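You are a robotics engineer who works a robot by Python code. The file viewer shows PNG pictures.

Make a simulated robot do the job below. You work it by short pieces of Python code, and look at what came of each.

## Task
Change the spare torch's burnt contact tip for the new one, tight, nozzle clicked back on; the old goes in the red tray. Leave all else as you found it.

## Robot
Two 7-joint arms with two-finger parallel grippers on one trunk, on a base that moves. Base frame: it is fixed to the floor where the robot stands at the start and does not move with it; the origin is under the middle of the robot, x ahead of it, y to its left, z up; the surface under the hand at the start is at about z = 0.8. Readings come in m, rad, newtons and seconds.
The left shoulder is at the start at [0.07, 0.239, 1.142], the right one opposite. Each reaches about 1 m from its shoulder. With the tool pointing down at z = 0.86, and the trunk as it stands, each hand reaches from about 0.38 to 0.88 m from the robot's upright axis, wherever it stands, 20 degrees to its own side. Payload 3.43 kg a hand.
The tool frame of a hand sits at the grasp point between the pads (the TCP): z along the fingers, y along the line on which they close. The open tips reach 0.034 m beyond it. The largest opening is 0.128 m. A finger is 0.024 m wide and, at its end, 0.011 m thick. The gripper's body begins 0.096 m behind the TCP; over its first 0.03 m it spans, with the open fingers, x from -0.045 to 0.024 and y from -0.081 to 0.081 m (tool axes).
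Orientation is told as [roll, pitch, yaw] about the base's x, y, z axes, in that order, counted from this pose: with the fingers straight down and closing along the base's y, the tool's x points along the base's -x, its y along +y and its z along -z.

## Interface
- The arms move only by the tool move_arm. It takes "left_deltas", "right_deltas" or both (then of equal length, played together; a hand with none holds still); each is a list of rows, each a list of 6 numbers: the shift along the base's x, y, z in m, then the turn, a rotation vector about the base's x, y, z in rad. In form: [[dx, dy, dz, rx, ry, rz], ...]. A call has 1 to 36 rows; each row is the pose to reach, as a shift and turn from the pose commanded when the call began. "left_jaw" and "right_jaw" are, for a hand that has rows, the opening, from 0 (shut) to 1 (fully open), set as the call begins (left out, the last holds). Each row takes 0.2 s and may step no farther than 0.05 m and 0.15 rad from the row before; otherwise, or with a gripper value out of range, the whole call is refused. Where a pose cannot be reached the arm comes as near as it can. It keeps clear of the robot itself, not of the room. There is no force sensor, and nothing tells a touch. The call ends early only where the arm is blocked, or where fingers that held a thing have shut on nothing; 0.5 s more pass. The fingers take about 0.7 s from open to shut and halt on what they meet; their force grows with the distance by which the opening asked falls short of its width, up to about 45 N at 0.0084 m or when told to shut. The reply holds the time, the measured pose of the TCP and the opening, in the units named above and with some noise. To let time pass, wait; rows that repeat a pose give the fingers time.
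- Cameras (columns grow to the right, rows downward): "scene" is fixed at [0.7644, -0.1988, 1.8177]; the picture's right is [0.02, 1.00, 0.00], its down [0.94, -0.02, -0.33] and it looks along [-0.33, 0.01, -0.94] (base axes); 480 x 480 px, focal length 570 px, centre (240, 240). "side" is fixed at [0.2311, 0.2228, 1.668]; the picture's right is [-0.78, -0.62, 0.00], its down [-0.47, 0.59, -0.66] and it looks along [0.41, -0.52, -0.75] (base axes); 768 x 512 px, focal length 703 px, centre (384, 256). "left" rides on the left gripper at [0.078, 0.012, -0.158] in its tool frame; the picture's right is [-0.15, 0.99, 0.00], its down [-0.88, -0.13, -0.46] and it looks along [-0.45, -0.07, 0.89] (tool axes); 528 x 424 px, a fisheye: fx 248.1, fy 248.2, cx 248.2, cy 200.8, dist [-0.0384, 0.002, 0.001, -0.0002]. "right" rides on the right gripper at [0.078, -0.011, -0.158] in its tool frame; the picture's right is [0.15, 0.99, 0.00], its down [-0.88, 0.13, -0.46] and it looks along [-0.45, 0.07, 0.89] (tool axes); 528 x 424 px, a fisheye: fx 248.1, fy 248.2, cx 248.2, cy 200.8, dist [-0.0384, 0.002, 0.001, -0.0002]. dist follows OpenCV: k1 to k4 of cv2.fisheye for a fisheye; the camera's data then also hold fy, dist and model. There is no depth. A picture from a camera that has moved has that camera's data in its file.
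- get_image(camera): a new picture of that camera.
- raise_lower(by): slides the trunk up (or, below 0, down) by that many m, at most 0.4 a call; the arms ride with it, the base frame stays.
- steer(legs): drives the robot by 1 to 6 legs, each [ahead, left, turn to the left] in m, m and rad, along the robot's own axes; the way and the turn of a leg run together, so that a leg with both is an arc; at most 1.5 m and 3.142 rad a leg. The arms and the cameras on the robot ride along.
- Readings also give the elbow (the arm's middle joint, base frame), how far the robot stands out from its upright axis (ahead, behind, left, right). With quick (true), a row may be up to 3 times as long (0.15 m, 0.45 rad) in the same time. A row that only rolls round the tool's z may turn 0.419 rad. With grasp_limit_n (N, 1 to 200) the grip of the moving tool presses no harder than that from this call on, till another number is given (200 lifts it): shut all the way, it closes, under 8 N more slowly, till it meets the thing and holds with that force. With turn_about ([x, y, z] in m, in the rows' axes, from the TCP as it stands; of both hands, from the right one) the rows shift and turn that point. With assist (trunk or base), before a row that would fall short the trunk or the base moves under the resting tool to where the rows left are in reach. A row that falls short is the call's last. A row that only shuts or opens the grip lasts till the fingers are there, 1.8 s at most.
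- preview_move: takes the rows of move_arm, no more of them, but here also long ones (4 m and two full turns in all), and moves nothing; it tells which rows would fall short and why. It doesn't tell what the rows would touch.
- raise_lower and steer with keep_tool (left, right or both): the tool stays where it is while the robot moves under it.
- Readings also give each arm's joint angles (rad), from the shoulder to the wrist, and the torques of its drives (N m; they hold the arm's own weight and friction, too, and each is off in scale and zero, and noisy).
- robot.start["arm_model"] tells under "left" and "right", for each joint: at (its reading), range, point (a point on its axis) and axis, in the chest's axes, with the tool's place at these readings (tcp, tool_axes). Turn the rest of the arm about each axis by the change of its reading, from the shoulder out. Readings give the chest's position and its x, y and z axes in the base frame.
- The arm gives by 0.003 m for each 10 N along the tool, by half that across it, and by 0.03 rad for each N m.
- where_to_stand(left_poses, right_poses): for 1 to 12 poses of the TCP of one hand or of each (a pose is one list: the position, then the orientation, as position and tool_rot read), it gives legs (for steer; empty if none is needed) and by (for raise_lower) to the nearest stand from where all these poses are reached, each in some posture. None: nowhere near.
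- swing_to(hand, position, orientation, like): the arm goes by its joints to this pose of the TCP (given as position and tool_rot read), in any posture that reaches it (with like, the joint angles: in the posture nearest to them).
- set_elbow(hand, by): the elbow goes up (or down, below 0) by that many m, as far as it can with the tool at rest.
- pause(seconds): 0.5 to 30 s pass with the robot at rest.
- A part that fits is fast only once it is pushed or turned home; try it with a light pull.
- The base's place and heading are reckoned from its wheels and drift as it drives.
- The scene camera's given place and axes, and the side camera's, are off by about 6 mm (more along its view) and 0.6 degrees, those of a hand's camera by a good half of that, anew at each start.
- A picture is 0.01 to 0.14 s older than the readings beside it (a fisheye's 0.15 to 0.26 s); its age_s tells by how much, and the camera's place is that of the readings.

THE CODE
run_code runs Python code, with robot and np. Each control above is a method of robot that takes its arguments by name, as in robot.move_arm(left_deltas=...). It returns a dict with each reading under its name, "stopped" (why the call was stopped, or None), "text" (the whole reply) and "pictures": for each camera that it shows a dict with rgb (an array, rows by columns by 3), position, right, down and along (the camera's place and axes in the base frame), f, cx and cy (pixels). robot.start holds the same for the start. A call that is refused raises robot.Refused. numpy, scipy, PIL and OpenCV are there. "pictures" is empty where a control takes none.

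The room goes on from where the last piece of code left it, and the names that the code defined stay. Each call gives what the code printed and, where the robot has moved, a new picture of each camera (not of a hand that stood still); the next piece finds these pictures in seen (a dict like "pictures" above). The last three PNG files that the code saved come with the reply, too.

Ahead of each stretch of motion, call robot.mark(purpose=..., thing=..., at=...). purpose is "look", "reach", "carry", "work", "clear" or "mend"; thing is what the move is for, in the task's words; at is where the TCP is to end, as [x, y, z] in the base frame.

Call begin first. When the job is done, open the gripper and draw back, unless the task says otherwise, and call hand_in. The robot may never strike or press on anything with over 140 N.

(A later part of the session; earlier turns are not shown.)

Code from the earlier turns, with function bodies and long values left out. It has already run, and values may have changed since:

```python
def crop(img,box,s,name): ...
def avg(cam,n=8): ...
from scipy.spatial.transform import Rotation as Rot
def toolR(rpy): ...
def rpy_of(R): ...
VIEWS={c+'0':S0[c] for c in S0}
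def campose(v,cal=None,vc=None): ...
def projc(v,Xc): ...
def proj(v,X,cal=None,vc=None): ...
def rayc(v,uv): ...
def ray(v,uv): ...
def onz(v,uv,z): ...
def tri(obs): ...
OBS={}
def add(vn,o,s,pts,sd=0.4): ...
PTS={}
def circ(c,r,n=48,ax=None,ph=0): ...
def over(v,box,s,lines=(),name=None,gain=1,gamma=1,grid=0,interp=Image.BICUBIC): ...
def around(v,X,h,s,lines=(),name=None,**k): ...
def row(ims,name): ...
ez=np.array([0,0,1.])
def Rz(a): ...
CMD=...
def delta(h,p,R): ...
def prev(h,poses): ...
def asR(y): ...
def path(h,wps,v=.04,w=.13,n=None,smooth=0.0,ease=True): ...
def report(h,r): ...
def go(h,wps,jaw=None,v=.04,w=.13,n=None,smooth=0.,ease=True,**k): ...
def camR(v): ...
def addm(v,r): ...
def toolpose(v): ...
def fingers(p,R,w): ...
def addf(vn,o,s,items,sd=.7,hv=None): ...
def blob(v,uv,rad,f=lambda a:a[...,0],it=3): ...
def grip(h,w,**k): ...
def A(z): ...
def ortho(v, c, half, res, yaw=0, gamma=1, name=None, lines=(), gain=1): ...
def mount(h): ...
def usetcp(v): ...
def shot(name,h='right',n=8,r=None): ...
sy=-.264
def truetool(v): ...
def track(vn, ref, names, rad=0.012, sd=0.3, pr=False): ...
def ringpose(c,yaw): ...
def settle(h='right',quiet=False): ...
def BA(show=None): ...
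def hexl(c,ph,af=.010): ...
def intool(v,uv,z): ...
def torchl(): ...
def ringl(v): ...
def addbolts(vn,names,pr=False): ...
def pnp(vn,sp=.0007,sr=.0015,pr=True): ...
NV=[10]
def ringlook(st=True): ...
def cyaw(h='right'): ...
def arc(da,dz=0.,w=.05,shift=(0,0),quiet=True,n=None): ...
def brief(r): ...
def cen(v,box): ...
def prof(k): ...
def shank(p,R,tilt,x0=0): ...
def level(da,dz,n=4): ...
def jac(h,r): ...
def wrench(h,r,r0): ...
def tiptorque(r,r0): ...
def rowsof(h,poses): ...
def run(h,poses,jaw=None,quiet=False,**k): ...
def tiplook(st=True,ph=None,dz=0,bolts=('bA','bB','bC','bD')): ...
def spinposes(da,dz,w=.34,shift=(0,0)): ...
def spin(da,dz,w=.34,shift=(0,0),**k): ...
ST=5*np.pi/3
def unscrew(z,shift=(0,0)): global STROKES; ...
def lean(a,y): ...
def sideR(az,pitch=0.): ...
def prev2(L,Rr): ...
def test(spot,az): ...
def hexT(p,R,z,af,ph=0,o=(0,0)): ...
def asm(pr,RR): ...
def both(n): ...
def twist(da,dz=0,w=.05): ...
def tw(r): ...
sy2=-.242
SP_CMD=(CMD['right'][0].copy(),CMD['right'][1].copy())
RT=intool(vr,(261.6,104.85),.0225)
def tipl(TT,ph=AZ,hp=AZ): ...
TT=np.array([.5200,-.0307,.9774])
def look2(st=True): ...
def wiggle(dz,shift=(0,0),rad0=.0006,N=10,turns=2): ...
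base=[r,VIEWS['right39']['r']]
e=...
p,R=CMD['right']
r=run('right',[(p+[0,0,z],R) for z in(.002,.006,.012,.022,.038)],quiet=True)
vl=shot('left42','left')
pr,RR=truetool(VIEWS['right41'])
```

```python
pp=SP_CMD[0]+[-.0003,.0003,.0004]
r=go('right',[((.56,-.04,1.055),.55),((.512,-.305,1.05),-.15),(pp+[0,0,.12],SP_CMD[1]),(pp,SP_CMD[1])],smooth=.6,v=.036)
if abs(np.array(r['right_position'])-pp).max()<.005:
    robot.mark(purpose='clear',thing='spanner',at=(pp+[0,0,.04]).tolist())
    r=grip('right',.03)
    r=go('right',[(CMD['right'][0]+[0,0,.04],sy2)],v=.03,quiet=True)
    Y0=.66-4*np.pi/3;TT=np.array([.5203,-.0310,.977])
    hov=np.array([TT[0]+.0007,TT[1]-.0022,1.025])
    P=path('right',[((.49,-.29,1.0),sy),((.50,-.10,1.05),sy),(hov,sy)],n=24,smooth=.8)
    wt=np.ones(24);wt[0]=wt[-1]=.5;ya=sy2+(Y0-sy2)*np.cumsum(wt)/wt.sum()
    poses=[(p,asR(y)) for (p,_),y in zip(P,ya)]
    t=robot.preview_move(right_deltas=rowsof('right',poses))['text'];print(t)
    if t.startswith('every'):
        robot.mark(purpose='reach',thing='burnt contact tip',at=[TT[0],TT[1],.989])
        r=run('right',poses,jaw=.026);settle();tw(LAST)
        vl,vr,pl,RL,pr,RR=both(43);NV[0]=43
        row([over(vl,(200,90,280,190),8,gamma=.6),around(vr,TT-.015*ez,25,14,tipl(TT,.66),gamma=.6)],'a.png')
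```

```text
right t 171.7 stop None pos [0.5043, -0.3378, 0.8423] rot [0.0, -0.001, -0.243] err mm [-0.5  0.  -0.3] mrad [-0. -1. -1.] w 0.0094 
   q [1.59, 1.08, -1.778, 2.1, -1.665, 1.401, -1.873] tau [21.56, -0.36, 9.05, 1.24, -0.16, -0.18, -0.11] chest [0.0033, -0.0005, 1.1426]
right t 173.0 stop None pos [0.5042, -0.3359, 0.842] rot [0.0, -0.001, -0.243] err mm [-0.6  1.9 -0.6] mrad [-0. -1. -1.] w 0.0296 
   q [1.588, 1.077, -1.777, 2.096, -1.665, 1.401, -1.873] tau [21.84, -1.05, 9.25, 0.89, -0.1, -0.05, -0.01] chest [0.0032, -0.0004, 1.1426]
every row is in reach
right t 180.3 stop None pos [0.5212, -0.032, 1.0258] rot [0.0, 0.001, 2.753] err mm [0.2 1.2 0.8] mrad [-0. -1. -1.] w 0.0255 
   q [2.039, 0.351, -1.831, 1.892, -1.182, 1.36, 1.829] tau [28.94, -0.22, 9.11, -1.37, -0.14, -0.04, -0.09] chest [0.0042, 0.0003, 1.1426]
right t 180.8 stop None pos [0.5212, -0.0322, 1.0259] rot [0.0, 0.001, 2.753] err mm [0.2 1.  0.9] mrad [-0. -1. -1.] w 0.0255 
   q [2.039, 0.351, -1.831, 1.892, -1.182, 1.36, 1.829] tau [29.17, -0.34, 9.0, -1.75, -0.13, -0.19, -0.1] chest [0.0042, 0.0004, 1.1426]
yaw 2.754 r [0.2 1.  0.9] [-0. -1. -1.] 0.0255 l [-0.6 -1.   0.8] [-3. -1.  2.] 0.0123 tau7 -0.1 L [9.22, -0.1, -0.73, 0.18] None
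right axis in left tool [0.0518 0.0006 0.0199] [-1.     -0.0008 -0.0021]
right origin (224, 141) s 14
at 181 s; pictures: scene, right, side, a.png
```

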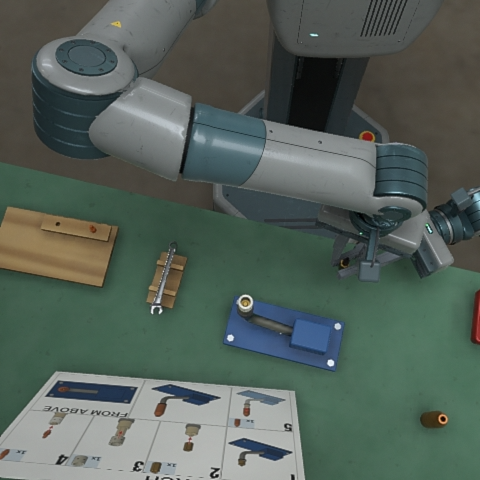

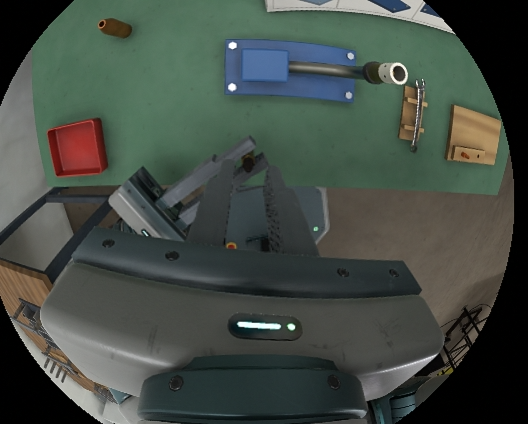

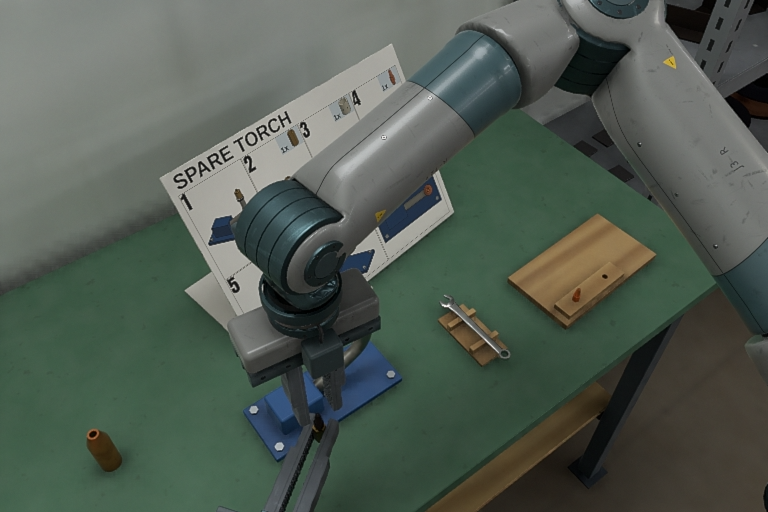

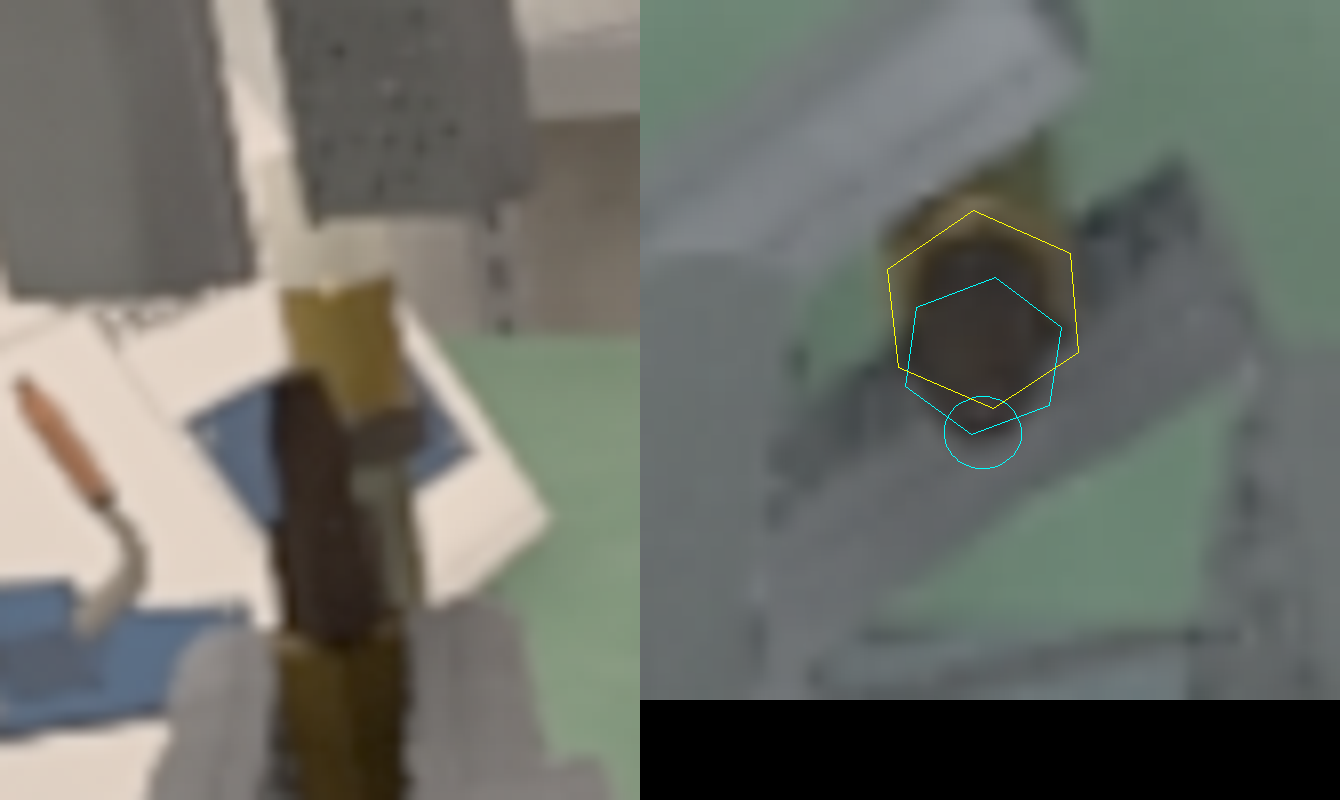

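```python
addbolts('right43',['bA','bB','bC','bD','hole'],True);track('right43','right9',['K2','K3'],.014,.35,True)
addbolts('right41',['bC','bD'],True)
BA(['ot','tt','bA','hole']);pr,RR=truetool(vr);print(pr)
for z in(.976,.9775): print(onz(vr,(224+(980-640)/14,141+408/14),z),onz(vr,(224+(978-640)/14,141+296/14),z-.025))
for k in(39,41):
    p,R=truetool(VIEWS['right%d'%k]);print(k,onz(VIEWS['right%d'%k],(261.6,104.85),(p+R@RT)[2]))
```

```text
right43 bA [-0.0398 -0.1945]
right43 bB [ 0.0127 -0.2026]
right43 bC [-0.5152 -0.4192]
right43 bD [-0.261  -0.3607]
right43 hole [0.1383 0.4564]
K2 [-1.3663 -1.0004  0.    ] 0.90388066
K3 [-0.3873 -0.4409  0.    ] 0.98077464
right41 bC [-0.5798 -0.4477]
right41 bD [-0.3713 -0.4614]
scene [ 0.      0.0054 -0.0107 -0.0098 -0.0044 -0.0008] [0.002  0.0023 0.0013 0.0022 0.0019 0.0013]
side [ 0.0022 -0.0006  0.0135  0.0002 -0.0008 -0.0016] [0.0018 0.002  0.0013 0.002  0.0018 0.0012]
left [ 0.0038 -0.0006 -0.0003 -0.0027 -0.0022 -0.001 ] [0.0005 0.0006 0.0009 0.002  0.0016 0.0014]
right [-0.0002  0.0018 -0.0025 -0.0023 -0.0043  0.0019] [0.0003 0.0003 0.0006 0.0009 0.0008 0.0009]
bA [ 0.5517 -0.2008  0.8108] [0.0002 0.0002 0.0006]
hole [ 0.3975 -0.5414  0.8173] [0.0004 0.0006 0.0008]
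ot [ 0.5877 -0.1916  1.007 ] [0.0004 0.0004 0.0007]
tt [ 0.4119 -0.4723  0.8428] [0.0004 0.0009 0.0013]
left0 [ 0.1 -0.1  0.2 -0.5 -0.3 -0.3]; left1 [ 0.4  0.3 -0.3  0.1  0.4  0.6]; left2 [-0.4 -0.4 -0.7  0.1  0.   0.6]; left4 [-0.2  0.3 -0.   0.3  0.1 -0.4]; right0 [ 0.3  0.4  0.1  1.  -0.8 -0.3]; right1 [ 0.   0.4 -0.   1.3 -0.2 -0.2]; right10 [-0.7  0.6  0.4  0.4  1.4  0.1]; right11 [ 0.7  0.3 -0.4  0.9 -1.6  0.1]; right12 [ 0.4 -0.5 -0.  -0.6 -0.7 -0.2]; right13 [ 0.3 -0.2 -0.4 -0.4 -0.6  0.3]; right14 [ 0.2 -0.   0.6 -0.8  0.5  0.1]; right15 [ 0.5  0.3  0.4  0.2 -0.3  0.5]; right16 [-0.7  0.6  0.1  0.6  1.1 -0.6]; right18 [-0.1 -0.7 -0.3 -1.1  0.1  0.2]; right20 [ 0.4  0.4 -0.3  0.  -0.   1.5]; right21 [-0.4 -0.  -0.1 -0.6  0.4  0.7]; right22 [-0.1  0.9  0.2  1.5  0.1  0.3]; right23 [ 0.3  0.4  0.3  0.8 -0.4  0. ]; right24 [ 0.7  0.   0.1  0.1 -1.1 -0.7]; right25 [-0.  -0.1 -0.1 -0.2  0.1  0.6]; right26 [-0.5 -0.2  0.  -0.2  0.7  0.5]; right27 [ 0.4 -0.4 -0.1 -0.4 -0.6 -2.4]; right28 [ 0.8 -0.4 -0.  -0.4 -1.2 -2.2]; right29 [-0.2 -0.1  0.  -0.2  0.4  0.5]; right34 [ 0.5  0.1  0.1  0.  -0.9  0.6]; right35 [ 0.  -0.6 -0.4  0.7 -0.2 -0.4]; right36 [ 0.7 -0.2  0.2 -0.6 -0.9  1.3]; right37 [ 0.1  0.1 -0.   0.2 -0.2  0.1]; right38 [-0.6 -0.4  0.1 -0.7  0.7 -0.5]; right39 [-0.2 -0.  -0.  -0.   0.3 -0.3]; right40 [-0.8 -0.3  0.  -0.3  1.  -1. ]; right41 [-0.5  0.3  0.3 -0.2  0.6  0.3]; right43 [ 0.  -0.4 -0.3 -0.  -0.1  1.7]; right5 [ 0.5  0.4  0.7  0.8 -1.3 -0. ]; right6 [ 0.2  1.7 -1.7 -0.9  1.8 -0.1]; right7 [-0.7 -0.6  0.9  0.1  1.6  3.1]; right8 [-0.9 -0.7 -0.6 -0.7  0.2 -1.3]; right9 [-0.6  0.4  0.2  0.5  1.1 -0.4]; 
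rms 0.5300093078354137 [(('right27', 'bC'), array([-2.5358,  1.8944])), (('right28', 'bC'), array([-2.4944,  1.8009])), (('right7', 'fix'), array([-2.6978,  0.2392]))]
[ 0.5212 -0.0326  1.0256]
[ 0.5217 -0.0315  0.976 ] [ 0.5212 -0.0312  0.951 ]
[ 0.5222 -0.0317  0.9775] [ 0.5217 -0.0313  0.9525]
39 [ 0.5213 -0.0301  0.9663]
41 [ 0.5212 -0.0308  0.9616]
at 181 s; pictures: none, as the robot has not moved
```

```python
for k in [k for k in OBS if k[0] in('right27','right28','right40','right37','right38','right39')]: OBS.pop(k)
p,R=CMD['right']
go('right',[(np.array([p[0]+.0003,p[1]+.001,.9882]),R)],v=.018,quiet=True)
r0=grip('right',0.0,grasp_limit_n=30,quiet=True);tw(r0)
def relz(r): return r['right_position'][2]-r['left_position'][2]
def look3(st=False):
    if st: settle(quiet=True);tw(LAST)
    n=NV[0]=NV[0]+1;vl=shot('left%d'%n,'left');vr=shot('right%d'%n,n=4);s=VIEWS['side%d'%n]=avg('side',2)
    row([over(vr,(228,145,273,200),10,gamma=.6),over(vl,(215,125,270,205),8,gamma=.6),over(s,(298,400,340,450),11,gamma=.6)],'a.png')
STROKES=0
if .0083<r0['right_gripper_width']<.0102:
    robot.mark(purpose='work',thing='burnt contact tip',at=[.5215,-.0313,.992])
    r=spin(1.1-Y0,.003,quiet=True);tw(r);STROKES=1;print('rise',relz(r)-relz(r0),r['right_joint angles'])
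look3()
```

```text
yaw 2.754 r [-2.1  1.9  0. ] [-3.  0. -0.] 0.009 l [-0.7 -0.7  0.5] [0. 0. 1.] 0.0123 tau7 -0.1 L [8.78, -0.05, -0.89, 0.09] None
yaw 1.100 r [-1.2  0.4 -1. ] [ 3. -4.  4.] 0.009 l [-2.1 -2.5  1. ] [-4. -5. -2.] 0.0123 tau7 -0.09 L [5.33, -0.01, 0.02, 0.2] None
rise 0.0014999999999999458 [1.709, 0.379, -1.503, 1.92, -1.417, 1.632, -2.693]
at 187 s; pictures: scene, right, left, side, a.png
```

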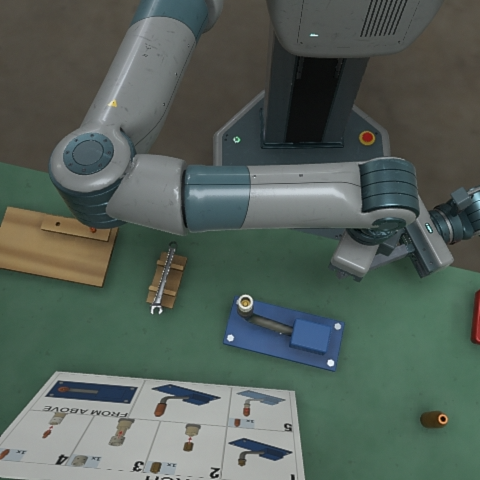

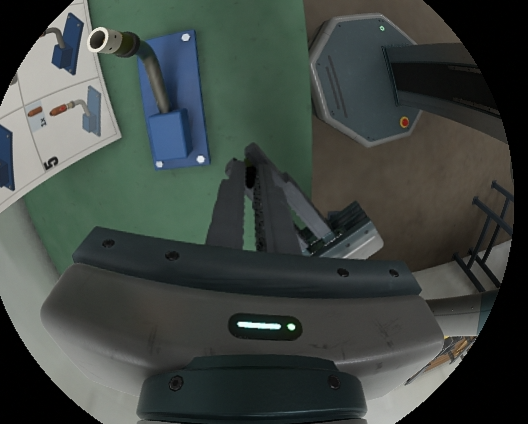

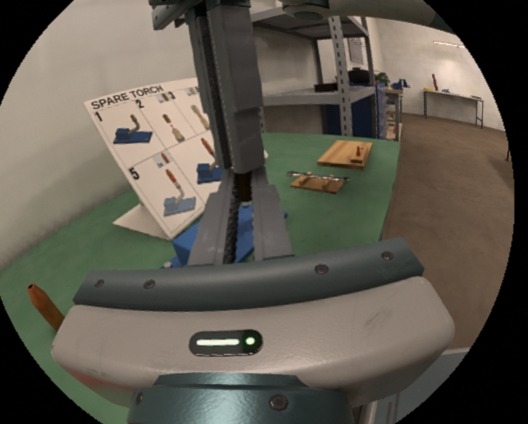

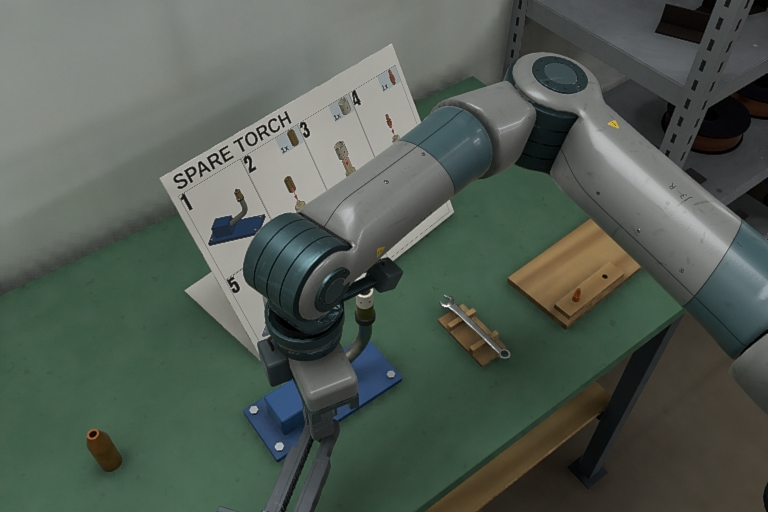

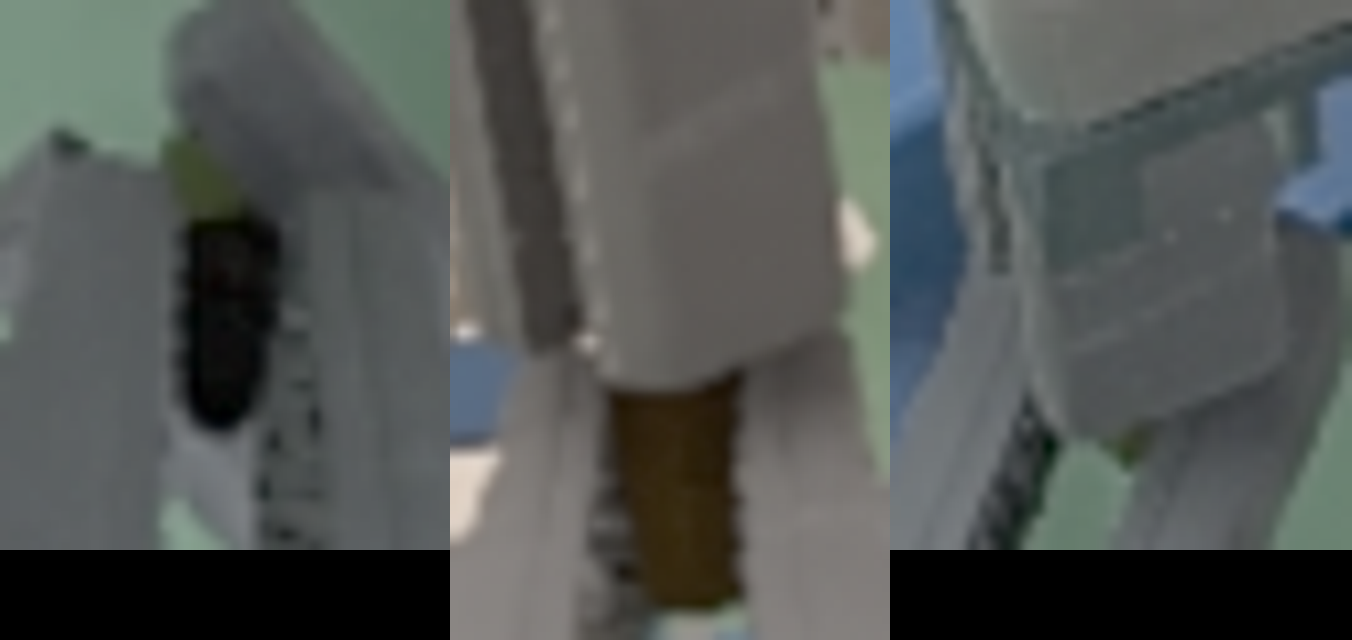

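```python
def unscrew2(z,shift=(0,0),rise=.0048):
    global STROKES
    tw(grip('right',.021,quiet=True))
    tw(spin(-ST,z-CMD['right'][0][2],w=.40,shift=shift,quiet=True))
    r0=tw(grip('right',0.0,quiet=True))
    if not .0083<r0['right_gripper_width']<.0102: return None
    r=tw(spin(ST,rise,quiet=True));STROKES+=1
    return relz(r)-relz(r0)
for i in range(2):
    d=unscrew2(.9888+.0007*i);print('stroke',STROKES,'rise',d)
    if d is None or d>.0028 or LAST['stopped']: break
look3()
```

```text
yaw 1.100 r [-1.6  1.5  0.3] [-4.  2.  1.] 0.0209 l [-2.3 -1.1  1.2] [0. 0. 1.] 0.0122 tau7 -0.03 L [9.41, 0.1, -0.77, 0.09] None
yaw 2.147 r [-0.7  1.2  1. ] [-1.  4. -3.] 0.0209 l [-2.4 -1.2  1.4] [-1. -0.  2.] 0.0122 tau7 0.04 L [8.89, -0.08, -0.76, 0.25] None
yaw 2.147 r [-0.5  1.2  0.6] [-1.  1. -5.] 0.0088 l [-2.4 -1.5  1.3] [-2. -0.  2.] 0.0122 tau7 -0.08 L [7.54, 0.13, -0.75, 0.1] None
yaw 1.100 r [-0.6  1.2 -1.1] [0. 1. 0.] 0.0088 l [-1.1 -0.3  3.1] [-4. -3. -3.] 0.0122 tau7 -0.14 L [4.05, -0.12, 0.17, 0.2] None
stroke 2 rise 0.0013000000000000789
yaw 1.100 r [-2.2  3.   1. ] [0. 1. 0.] 0.0209 l [-1.4 -0.1  0.8] [-2. -0.  1.] 0.0122 tau7 -0.1 L [9.83, -0.01, -0.91, 0.06] None
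yaw 2.147 r [-1.6 -0.2  0.3] [-1.  4. -3.] 0.0209 l [-1.4 -0.2  1.1] [-2. -1.  2.] 0.0122 tau7 -0.01 L [9.36, 0.02, -0.7, 0.07] None
yaw 2.147 r [-0.2  0.6  0. ] [ 0.  5. -3.] 0.0088 l [-1.7 -0.5  0.7] [ 0. -3. -1.] 0.0122 tau7 -0.12 L [8.17, -0.14, -0.93, 0.12] None
yaw 1.100 r [-1.1  2.4 -0.7] [ 1. -0. -1.] 0.0088 l [-2.  -0.6  3.4] [-6. -5. -1.] 0.0122 tau7 -0.17 L [3.9, -0.23, 0.58, 0.18] None
stroke 3 rise 0.0013999999999999568
at 206 s; pictures: scene, left, side, a.png
```

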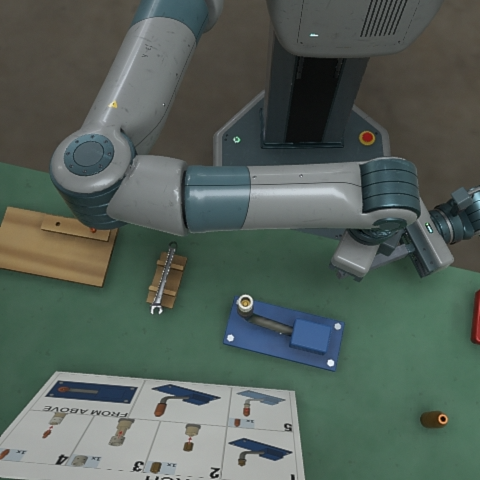

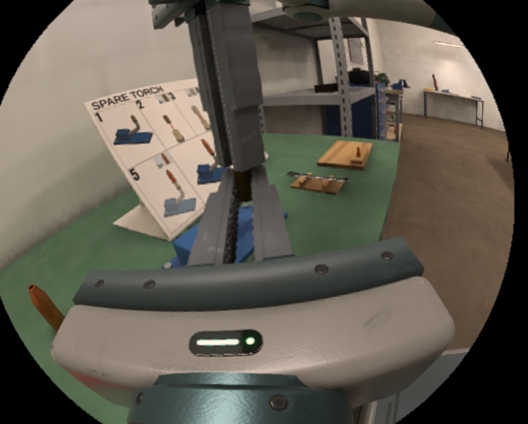

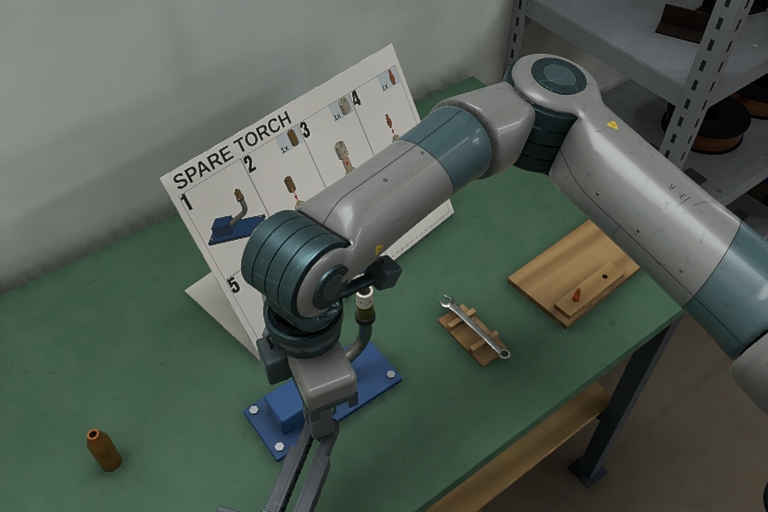

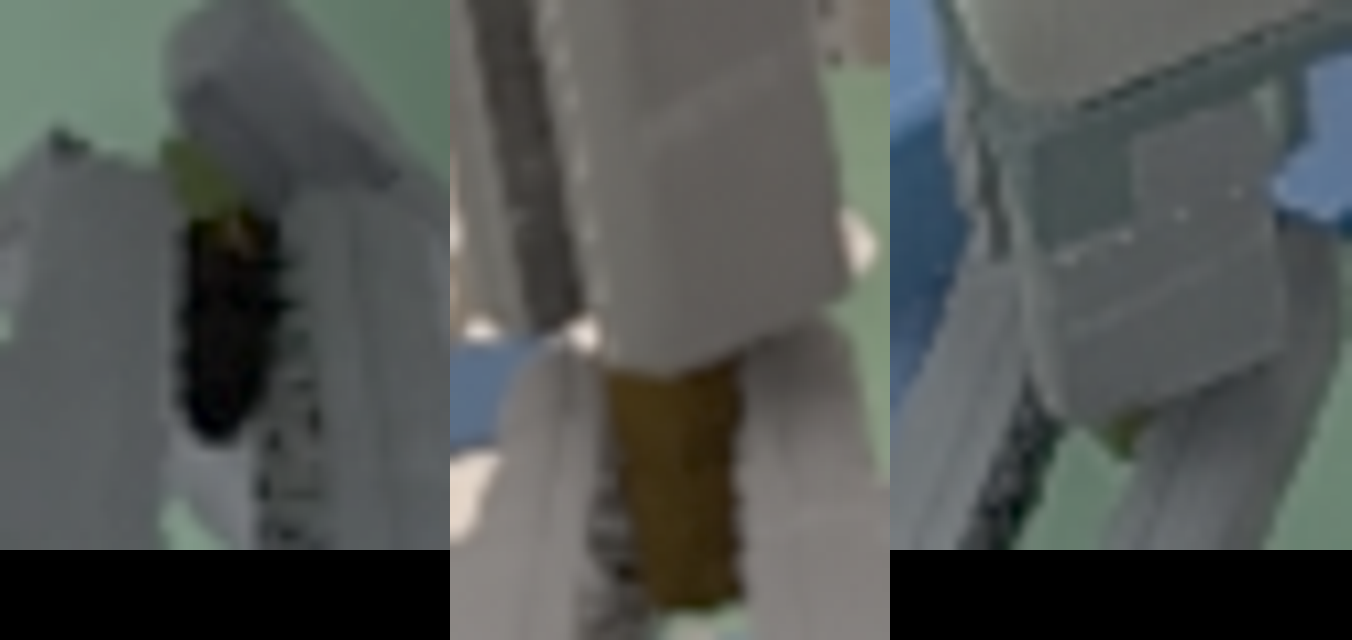

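```python
for i in range(2):
    d=unscrew2(.9902+.0007*i);print('stroke',STROKES,'rise',d)
    if d is None or d>.0028 or LAST['left_joint torques'][3]>7 or LAST['stopped']: break
look3()
```

```text
yaw 1.100 r [-2.3  2.1  0.6] [ 1. -0. -1.] 0.0208 l [-1.9 -0.7  0.9] [-2.  0.  1.] 0.0122 tau7 -0.11 L [9.07, -0.06, -0.6, 0.28] None
yaw 2.147 r [-1.3  1.1  0.5] [-3.  5. -2.] 0.0208 l [-1.9 -0.9  1.4] [-3. -1.  2.] 0.0122 tau7 0.0 L [9.16, 0.15, -0.92, 0.16] None
yaw 2.147 r [-1.5  1.   0.7] [-2.  2. -4.] 0.0094 l [-2.3 -0.9  1.4] [-1. -0.  1.] 0.0122 tau7 -0.12 L [7.87, 0.22, -0.9, 0.03] None
yaw 1.100 r [-0.5  3.1 -0.5] [ 1. -0.  0.] 0.0094 l [-2.7  0.7  2.9] [-6. -5. -1.] 0.0122 tau7 -0.11 L [5.83, -0.02, 0.25, 0.2] None
stroke 4 rise 0.0020999999999999908
yaw 1.100 r [-0.4  2.7  1.2] [-1.  0.  0.] 0.0208 l [-1.8 -0.3  0.8] [-3.  1.  3.] 0.0122 tau7 -0.12 L [9.4, -0.16, -0.65, 0.26] None
yaw 2.147 r [-1.2  1.8  0.2] [ 3.  4. -4.] 0.0208 l [-1.8 -0.4  1.3] [-2. -0. -0.] 0.0122 tau7 -0.04 L [10.16, 0.11, -0.74, 0.09] None
yaw 2.147 r [-0.9  1.8  0.5] [ 3.  5. -4.] 0.0087 l [-1.7 -1.   2.7] [-2. -0.  1.] 0.0122 tau7 -0.12 L [8.81, -0.03, -0.66, 0.04] None
yaw 1.100 r [-0.6  1.3 -0.2] [ 0.  1. -1.] 0.0087 l [-1.6 -1.2  2.6] [-2. -0.  1.] 0.0122 tau7 -0.09 L [8.86, -0.01, -0.74, 0.28] None
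stroke 5 rise 0.0042000000000000925
at 224 s; pictures: scene, left, side, a.png
```

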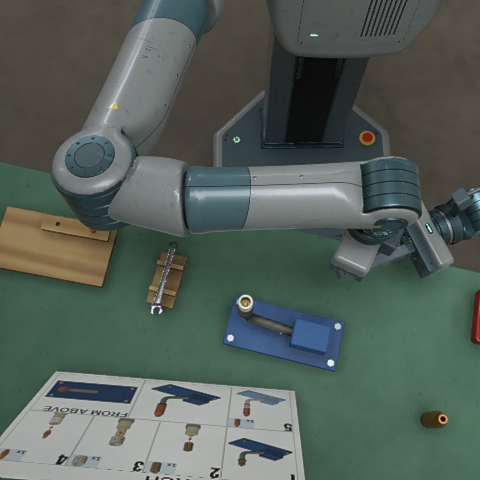

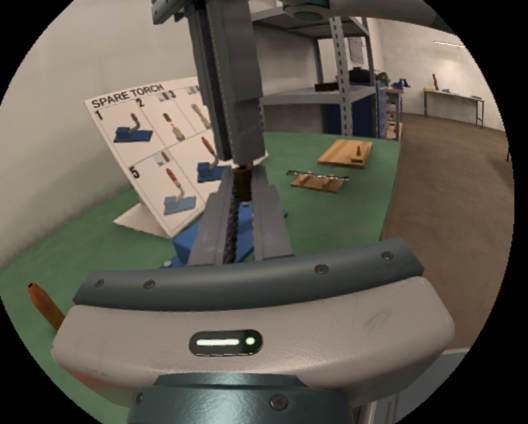

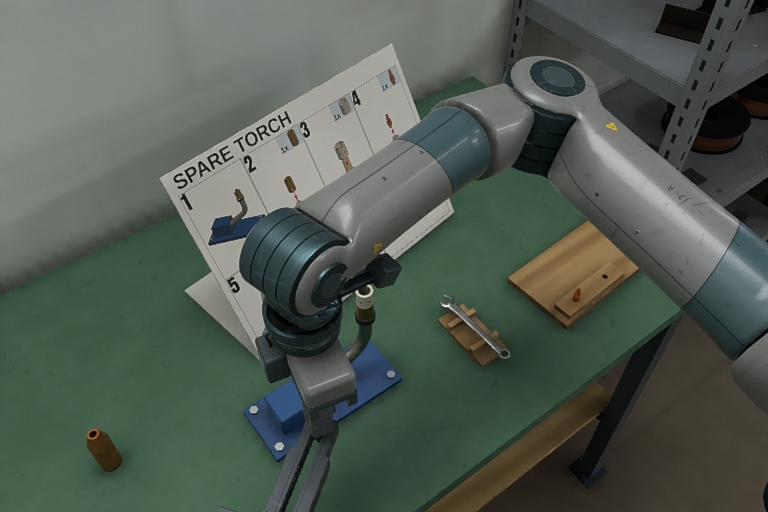

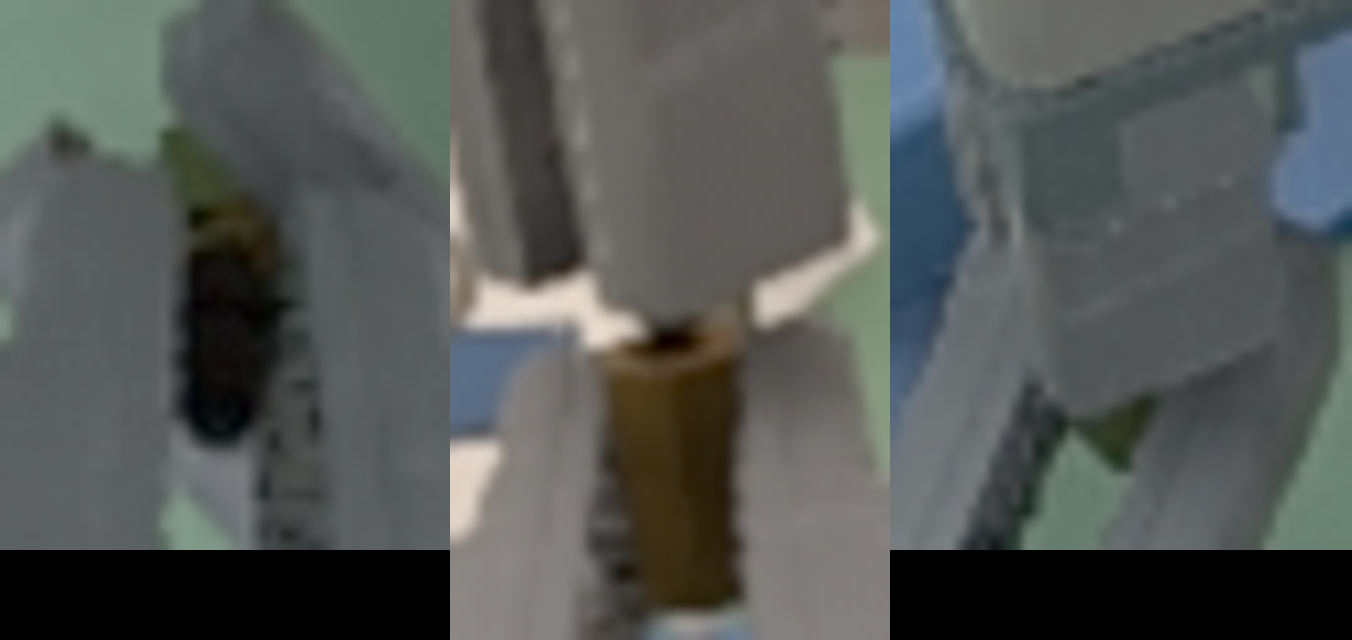

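```python
robot.mark(purpose='carry',thing='burnt contact tip',at=[.605,.265,.85])
p,R=CMD['right']
r=run('right',[(p+[0,0,z],R) for z in(.003,.009,.018,.028)],quiet=True);look3(True);OLDN=NV[0]
from scipy.spatial import cKDTree
def boxpts(lo,hi,s=.008): return np.stack(np.meshgrid(*[np.linspace(a,b,max(2,int((b-a)/s)+1)) for a,b in zip(lo,hi)]),-1).reshape(-1,3)
GP=np.concatenate([boxpts((-.013,-.03,-.096),(.013,.03,.036)),boxpts((-.03,-.088,-.165),(.03,.088,-.096)),boxpts((-.05,-.02,-.165),(0,.02,-.096)),boxpts((.058,-.035,-.2),(.112,.035,-.145)),boxpts((-.045,-.045,-.29),(.045,.045,-.165))])
def clear(pR,RR,pL=None,RL=None):
    if pL is None: pL,RL=CMD['left']
    return cKDTree(pL+GP@RL.T).query(pR+GP@RR.T)[0].min()
def lean2(a,b,y): return Rot.from_rotvec([a,b,0]).as_matrix()@asR(y)
for a,b,y in[(.3,0,.7),(.25,.2,1.1),(.2,.25,1.1),(.25,.25,1.4),(.15,.3,1.2),(.1,.3,1.2)]:
    Rt=lean2(a,b,y);e=np.array([.598,.277,.807])-Rt@[0,0,.044]
    wp=[((.60,.02,1.045),lean2(a/3,b/3,1.1)),(e+[.02,-.02,.17],Rt),(e,Rt)];print(a,b,y,'clear %.3f'%min(clear(*q) for q in path('right',wp,smooth=.6)[2:]),end=' ');r=prev('right',wp)
```

```text
yaw 1.100 r [-1.5  1.4 -0.1] [-1.  3. -4.] 0.0087 l [-1.6 -1.2  2.6] [-1. -0. -1.] 0.0122 tau7 -0.09 L [8.1, 0.01, -0.74, 0.16] None
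0.3 0 0.7 clear 0.001 every row is in reach
0.25 0.2 1.1 clear 0.016 right hand would fall short: row 2, 3 (row 2: joint 7 at its end (1 is at the shoulder); short by 0.091 m and 0.07 rad; another posture of the arm reaches the last pose; with assist the robot looks for a place from which the rows are in reach)
0.2 0.25 1.1 clear 0.029 right hand would fall short: row 2, 3 (row 2: joint 7 at its end (1 is at the shoulder); short by 0.115 m and 0.105 rad; the last pose is in reach with the trunk moved by -0.05 m; with assist the robot looks for a place from which the rows are in reach)
0.25 0.25 1.4 clear 0.032 right hand would fall short: row 2, 3 (row 2: joint 7 at its end (1 is at the shoulder); short by 0.177 m and 0.297 rad; another posture of the arm reaches the last pose; with assist the robot looks for a place from which the rows are in reach)
0.15 0.3 1.2 clear 0.041 right hand would fall short: row 2, 3 (row 2: joint 7 at its end (1 is at the shoulder); short by 0.16 m and 0.157 rad; no clear posture reaches the last pose from here; it does with the base 0.1 m ahead and 0.0 to the left; it does with the tool turned by [0.454, -0.175, -0.175] rad about the base axes; with assist the robot looks for a place from which the rows are in reach)
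0.1 0.3 1.2 clear 0.041 right hand would fall short: row 2, 3 (row 2: joint 6, 7 at its end (1 is at the shoulder); short by 0.162 m and 0.157 rad; no clear posture reaches the last pose from here; it does with the base 0.1 m ahead and 0.0 to the left; it does with the tool turned by [0.471, -0.175, -0.157] rad about the base axes; with assist the robot looks for a place from which the rows are in reach)
at 226 s; pictures: scene, right, left, side, a.png
```

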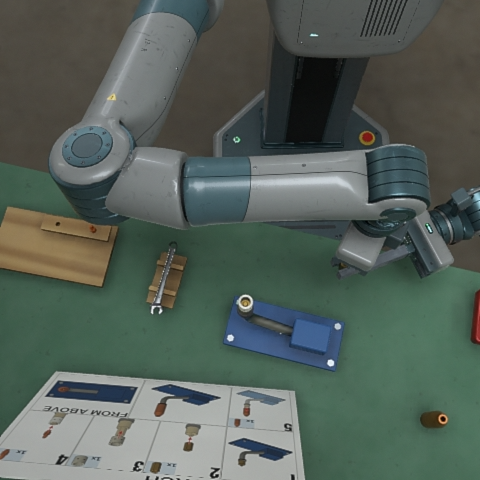

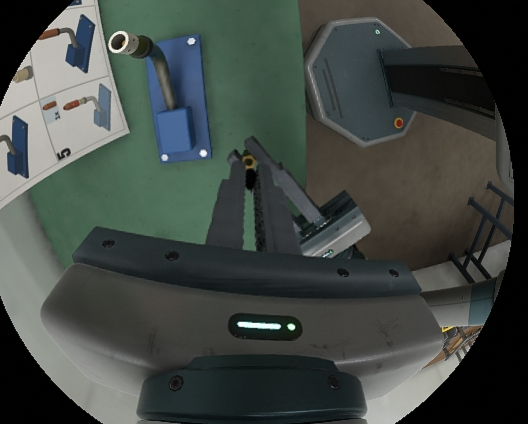

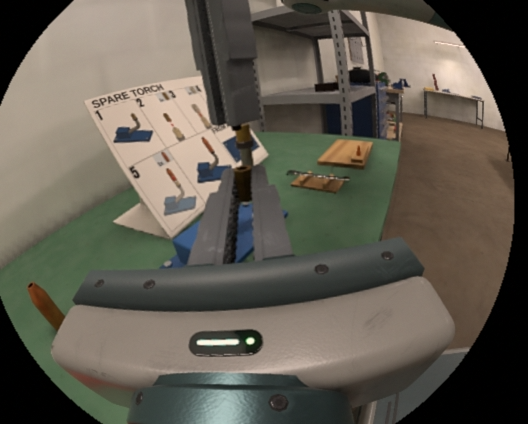

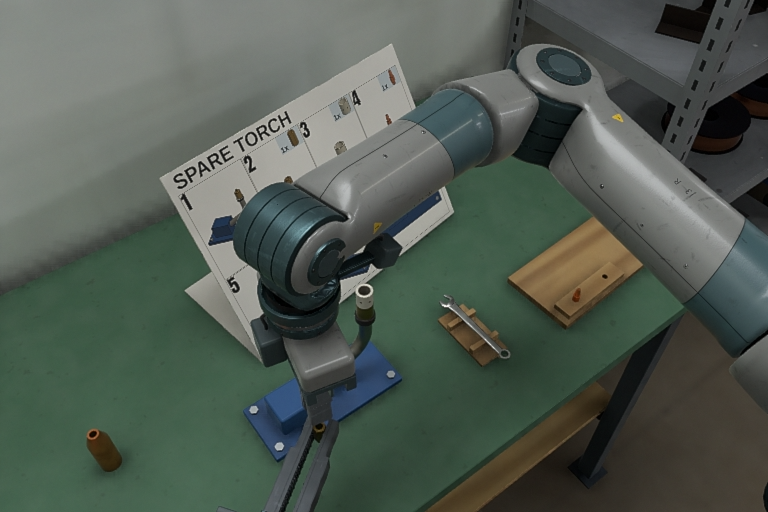

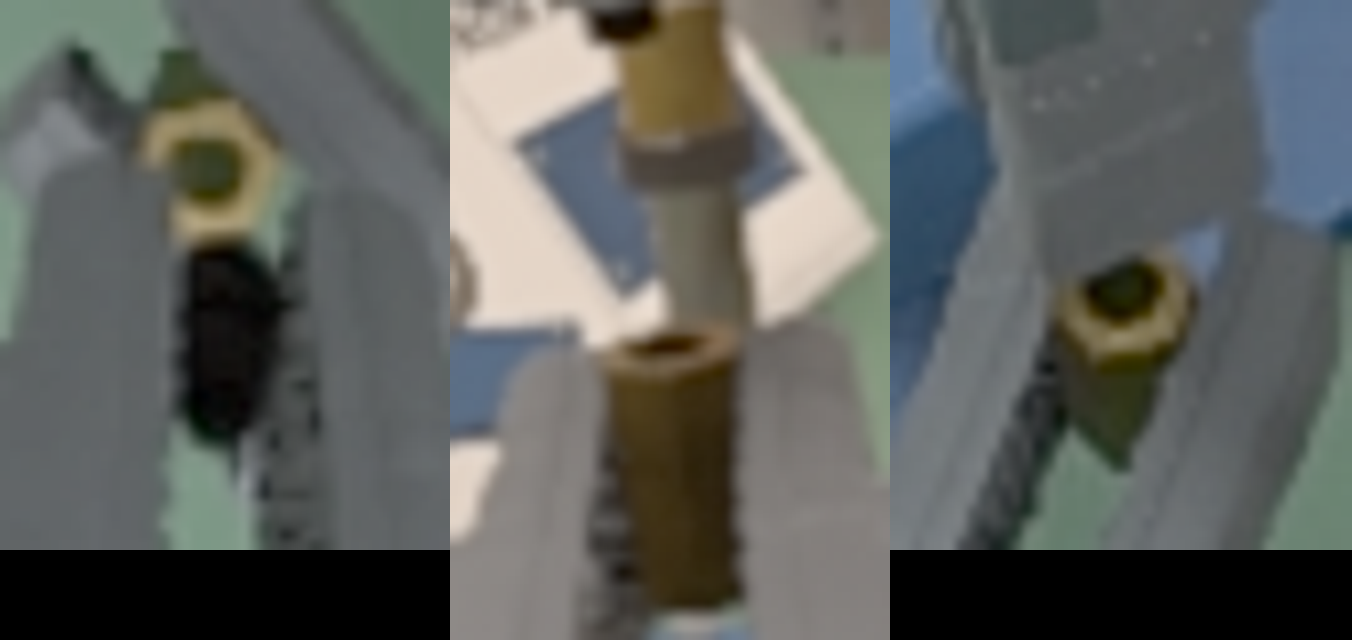

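```python
Rt=lean2(.3,.05,.55);eT=np.array([.598,.278,.806])-Rt@[0,0,.043]
PR=path('right',[((.57,.0,1.055),lean2(.06,.02,.95)),(eT+[.01,-.03,.18],Rt),(eT,Rt)],smooth=.6,v=.035)
sh=np.array([-.035,-.075,0]);n=len(PR);pL,RL=CMD['left']
s=np.clip((np.arange(1,n+1)-1)/7,0,1);s=s*s*(3-2*s);PL=[(pL+sh*t,RL) for t in s]
print(n,[round(clear(*a,*b),3) for a,b in zip(PR,PL)])
print(robot.preview_move(left_deltas=rowsof('left',PL),right_deltas=rowsof('right',PR))['text'])
print('lowest finger corner',(eT+boxpts((-.012,-.022,0),(.012,.022,.035))@Rt.T)[:,2].min())
```

```text
16 [np.float64(0.044), np.float64(0.056), np.float64(0.068), np.float64(0.051), np.float64(0.05), np.float64(0.066), np.float64(0.092), np.float64(0.118), np.float64(0.128), np.float64(0.121), np.float64(0.106), np.float64(0.091), np.float64(0.082), np.float64(0.058), np.float64(0.048), np.float64(0.046)]
every row is in reach
lowest finger corner 0.8061772590633633
at 226 s; pictures: scene, side
```

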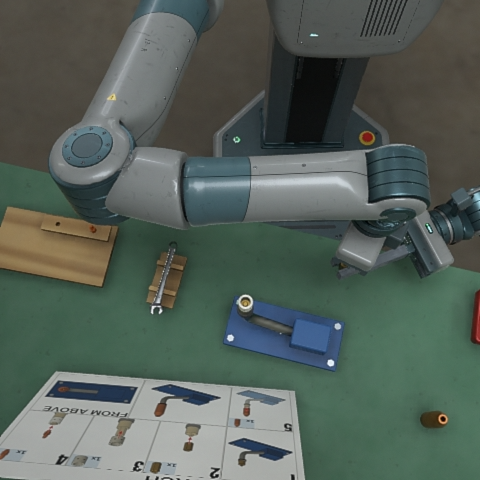

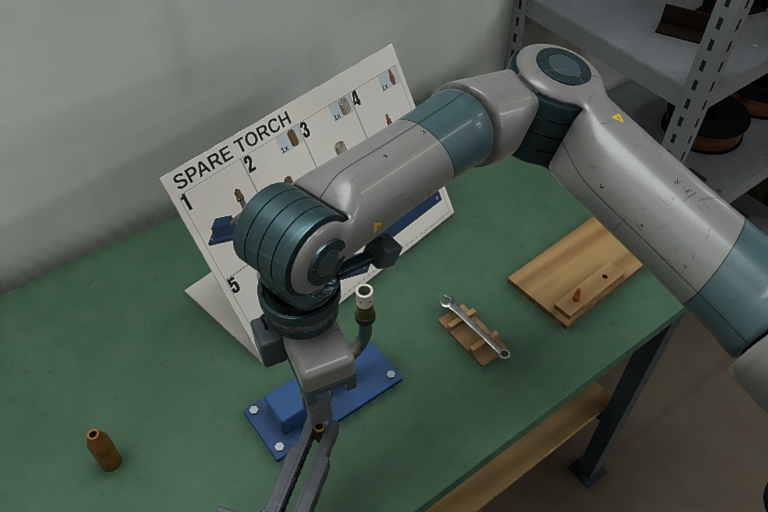

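```python
def run2(PL,PR,**k):
    r=robot.move_arm(left_deltas=rowsof('left',PL),right_deltas=rowsof('right',PR),**k)
    CMD['left']=[np.array(PL[-1][0]),PL[-1][1].copy()];CMD['right']=[np.array(PR[-1][0]),PR[-1][1].copy()];globals()['LAST']=r
    report('left',r);report('right',r)
    if r['stopped']: print(r['text'])
    return r
robot.mark(purpose='carry',thing='burnt contact tip',at=eT.tolist())
r=run2(PL,PR);print(r['right_elbow'],r['left_elbow'])
v=shot('right48');NV[0]=48;over(v,(130,70,380,270),4,name='a.png',gamma=.8)
```

```text
left t 229.9 stop None pos [0.4793, -0.0872, 0.9387] rot [2.984, 1.568, -1.359] err mm [-0.9  0.4  1.5] mrad [-3. -1. -1.] w 0.0122 
   q [0.436, 0.454, -0.859, 2.262, -2.389, 0.522, -0.021] tau [22.37, 0.59, 4.79, 8.99, 0.0, -0.81, 0.15] chest [0.0056, 0.0016, 1.1423]
right t 229.9 stop None pos [0.6001, 0.2673, 0.8465] rot [0.279, -0.115, 0.535] err mm [-0.   2.  -0.5] mrad [-2. -4.  1.] w 0.0087 
   q [1.443, -0.216, -1.567, 1.059, -1.56, 1.264, -2.44] tau [32.25, -2.19, 8.47, 1.51, -0.03, -0.67, -0.03] chest [0.0056, 0.0016, 1.1423]
[0.4777, -0.1153, 1.0895] [0.2547, 0.4038, 0.7929]
at 230 s; pictures: scene, right, left, side, a.png
```

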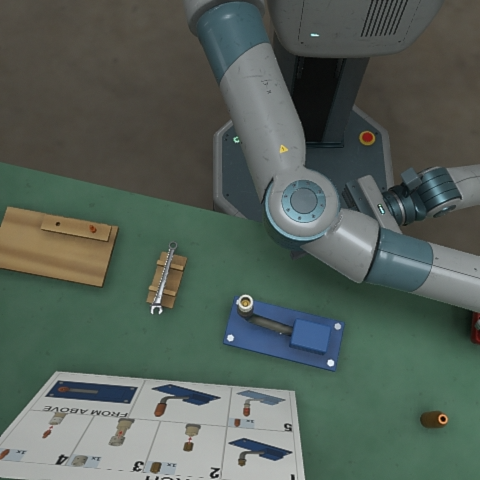

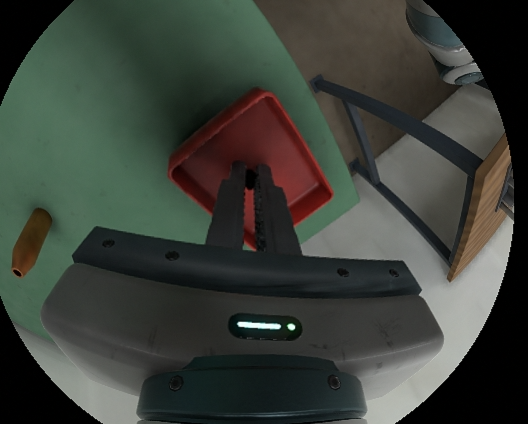

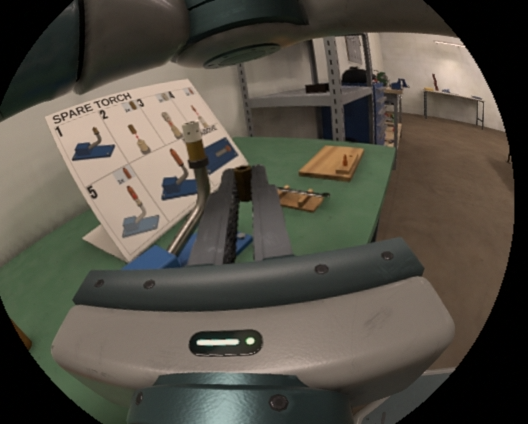

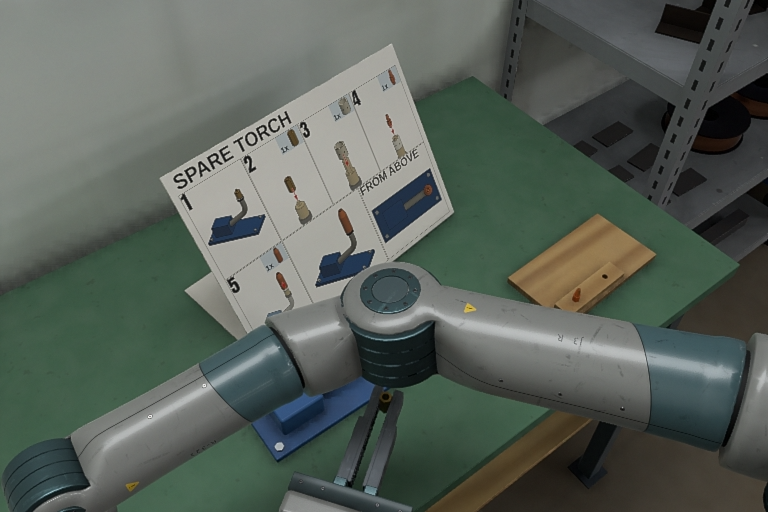

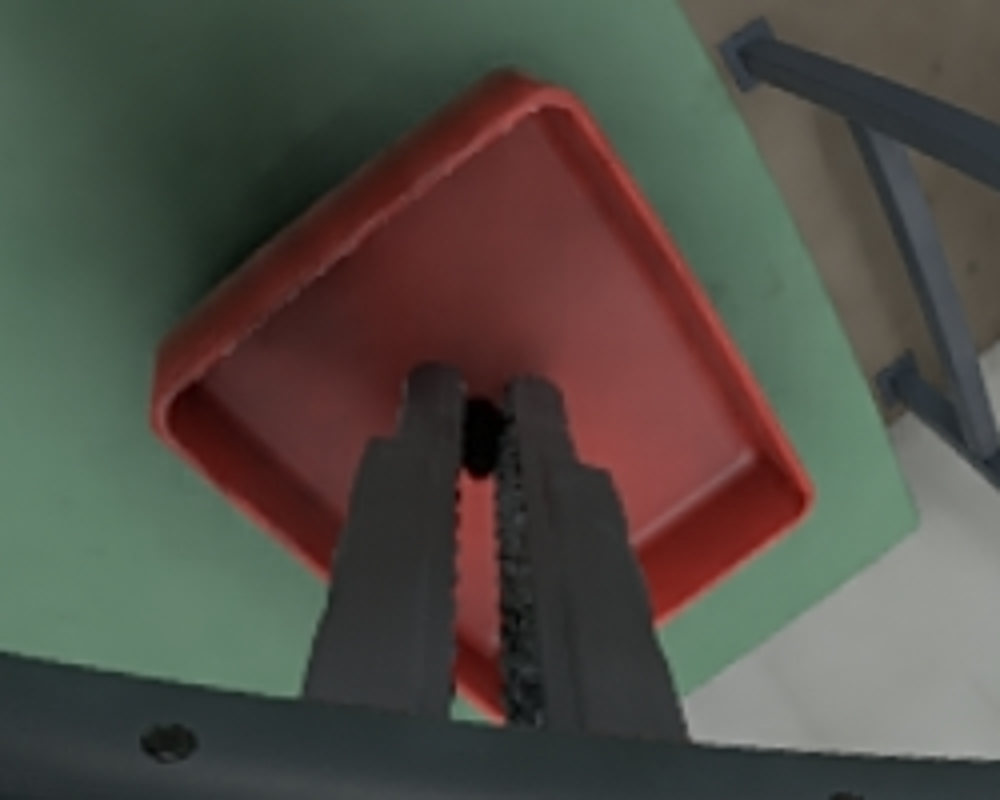

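```python
robot.mark(purpose='clear',thing='burnt contact tip',at=(eT+[.005,-.015,.1]).tolist())
grip('right',.024,quiet=True)
go('right',[(eT+[.005,-.015,.10],Rt)],v=.035,quiet=True)
v=shot('right49');NV[0]=49;over(v,(130,40,380,240),4,name='a.png',gamma=.8)
NT=PTS['tt'].copy();print(NT)
def ntl(ph): return [hexl(NT-.015*ez,ph),hexl(NT-.025*ez,ph)]
ks=['right6','right8','right35','side5']
row([around(VIEWS[k],NT-.013*ez,15,12,gamma=.8) for k in ks],'b.png')
row([around(VIEWS[k],NT-.013*ez,15,12,ntl(-.2),gamma=.8) for k in ks],'c.png')
```

```text
[ 0.4119 -0.4723  0.8428]
right origin (86, 82) s 12
right origin (62, 94) s 12
right origin (61, 91) s 12
side origin (562, 280) s 12
right origin (86, 82) s 12
right origin (62, 94) s 12
right origin (61, 91) s 12
side origin (562, 280) s 12
at 232 s; pictures: scene, right, side, a.png, b.png, c.png
```

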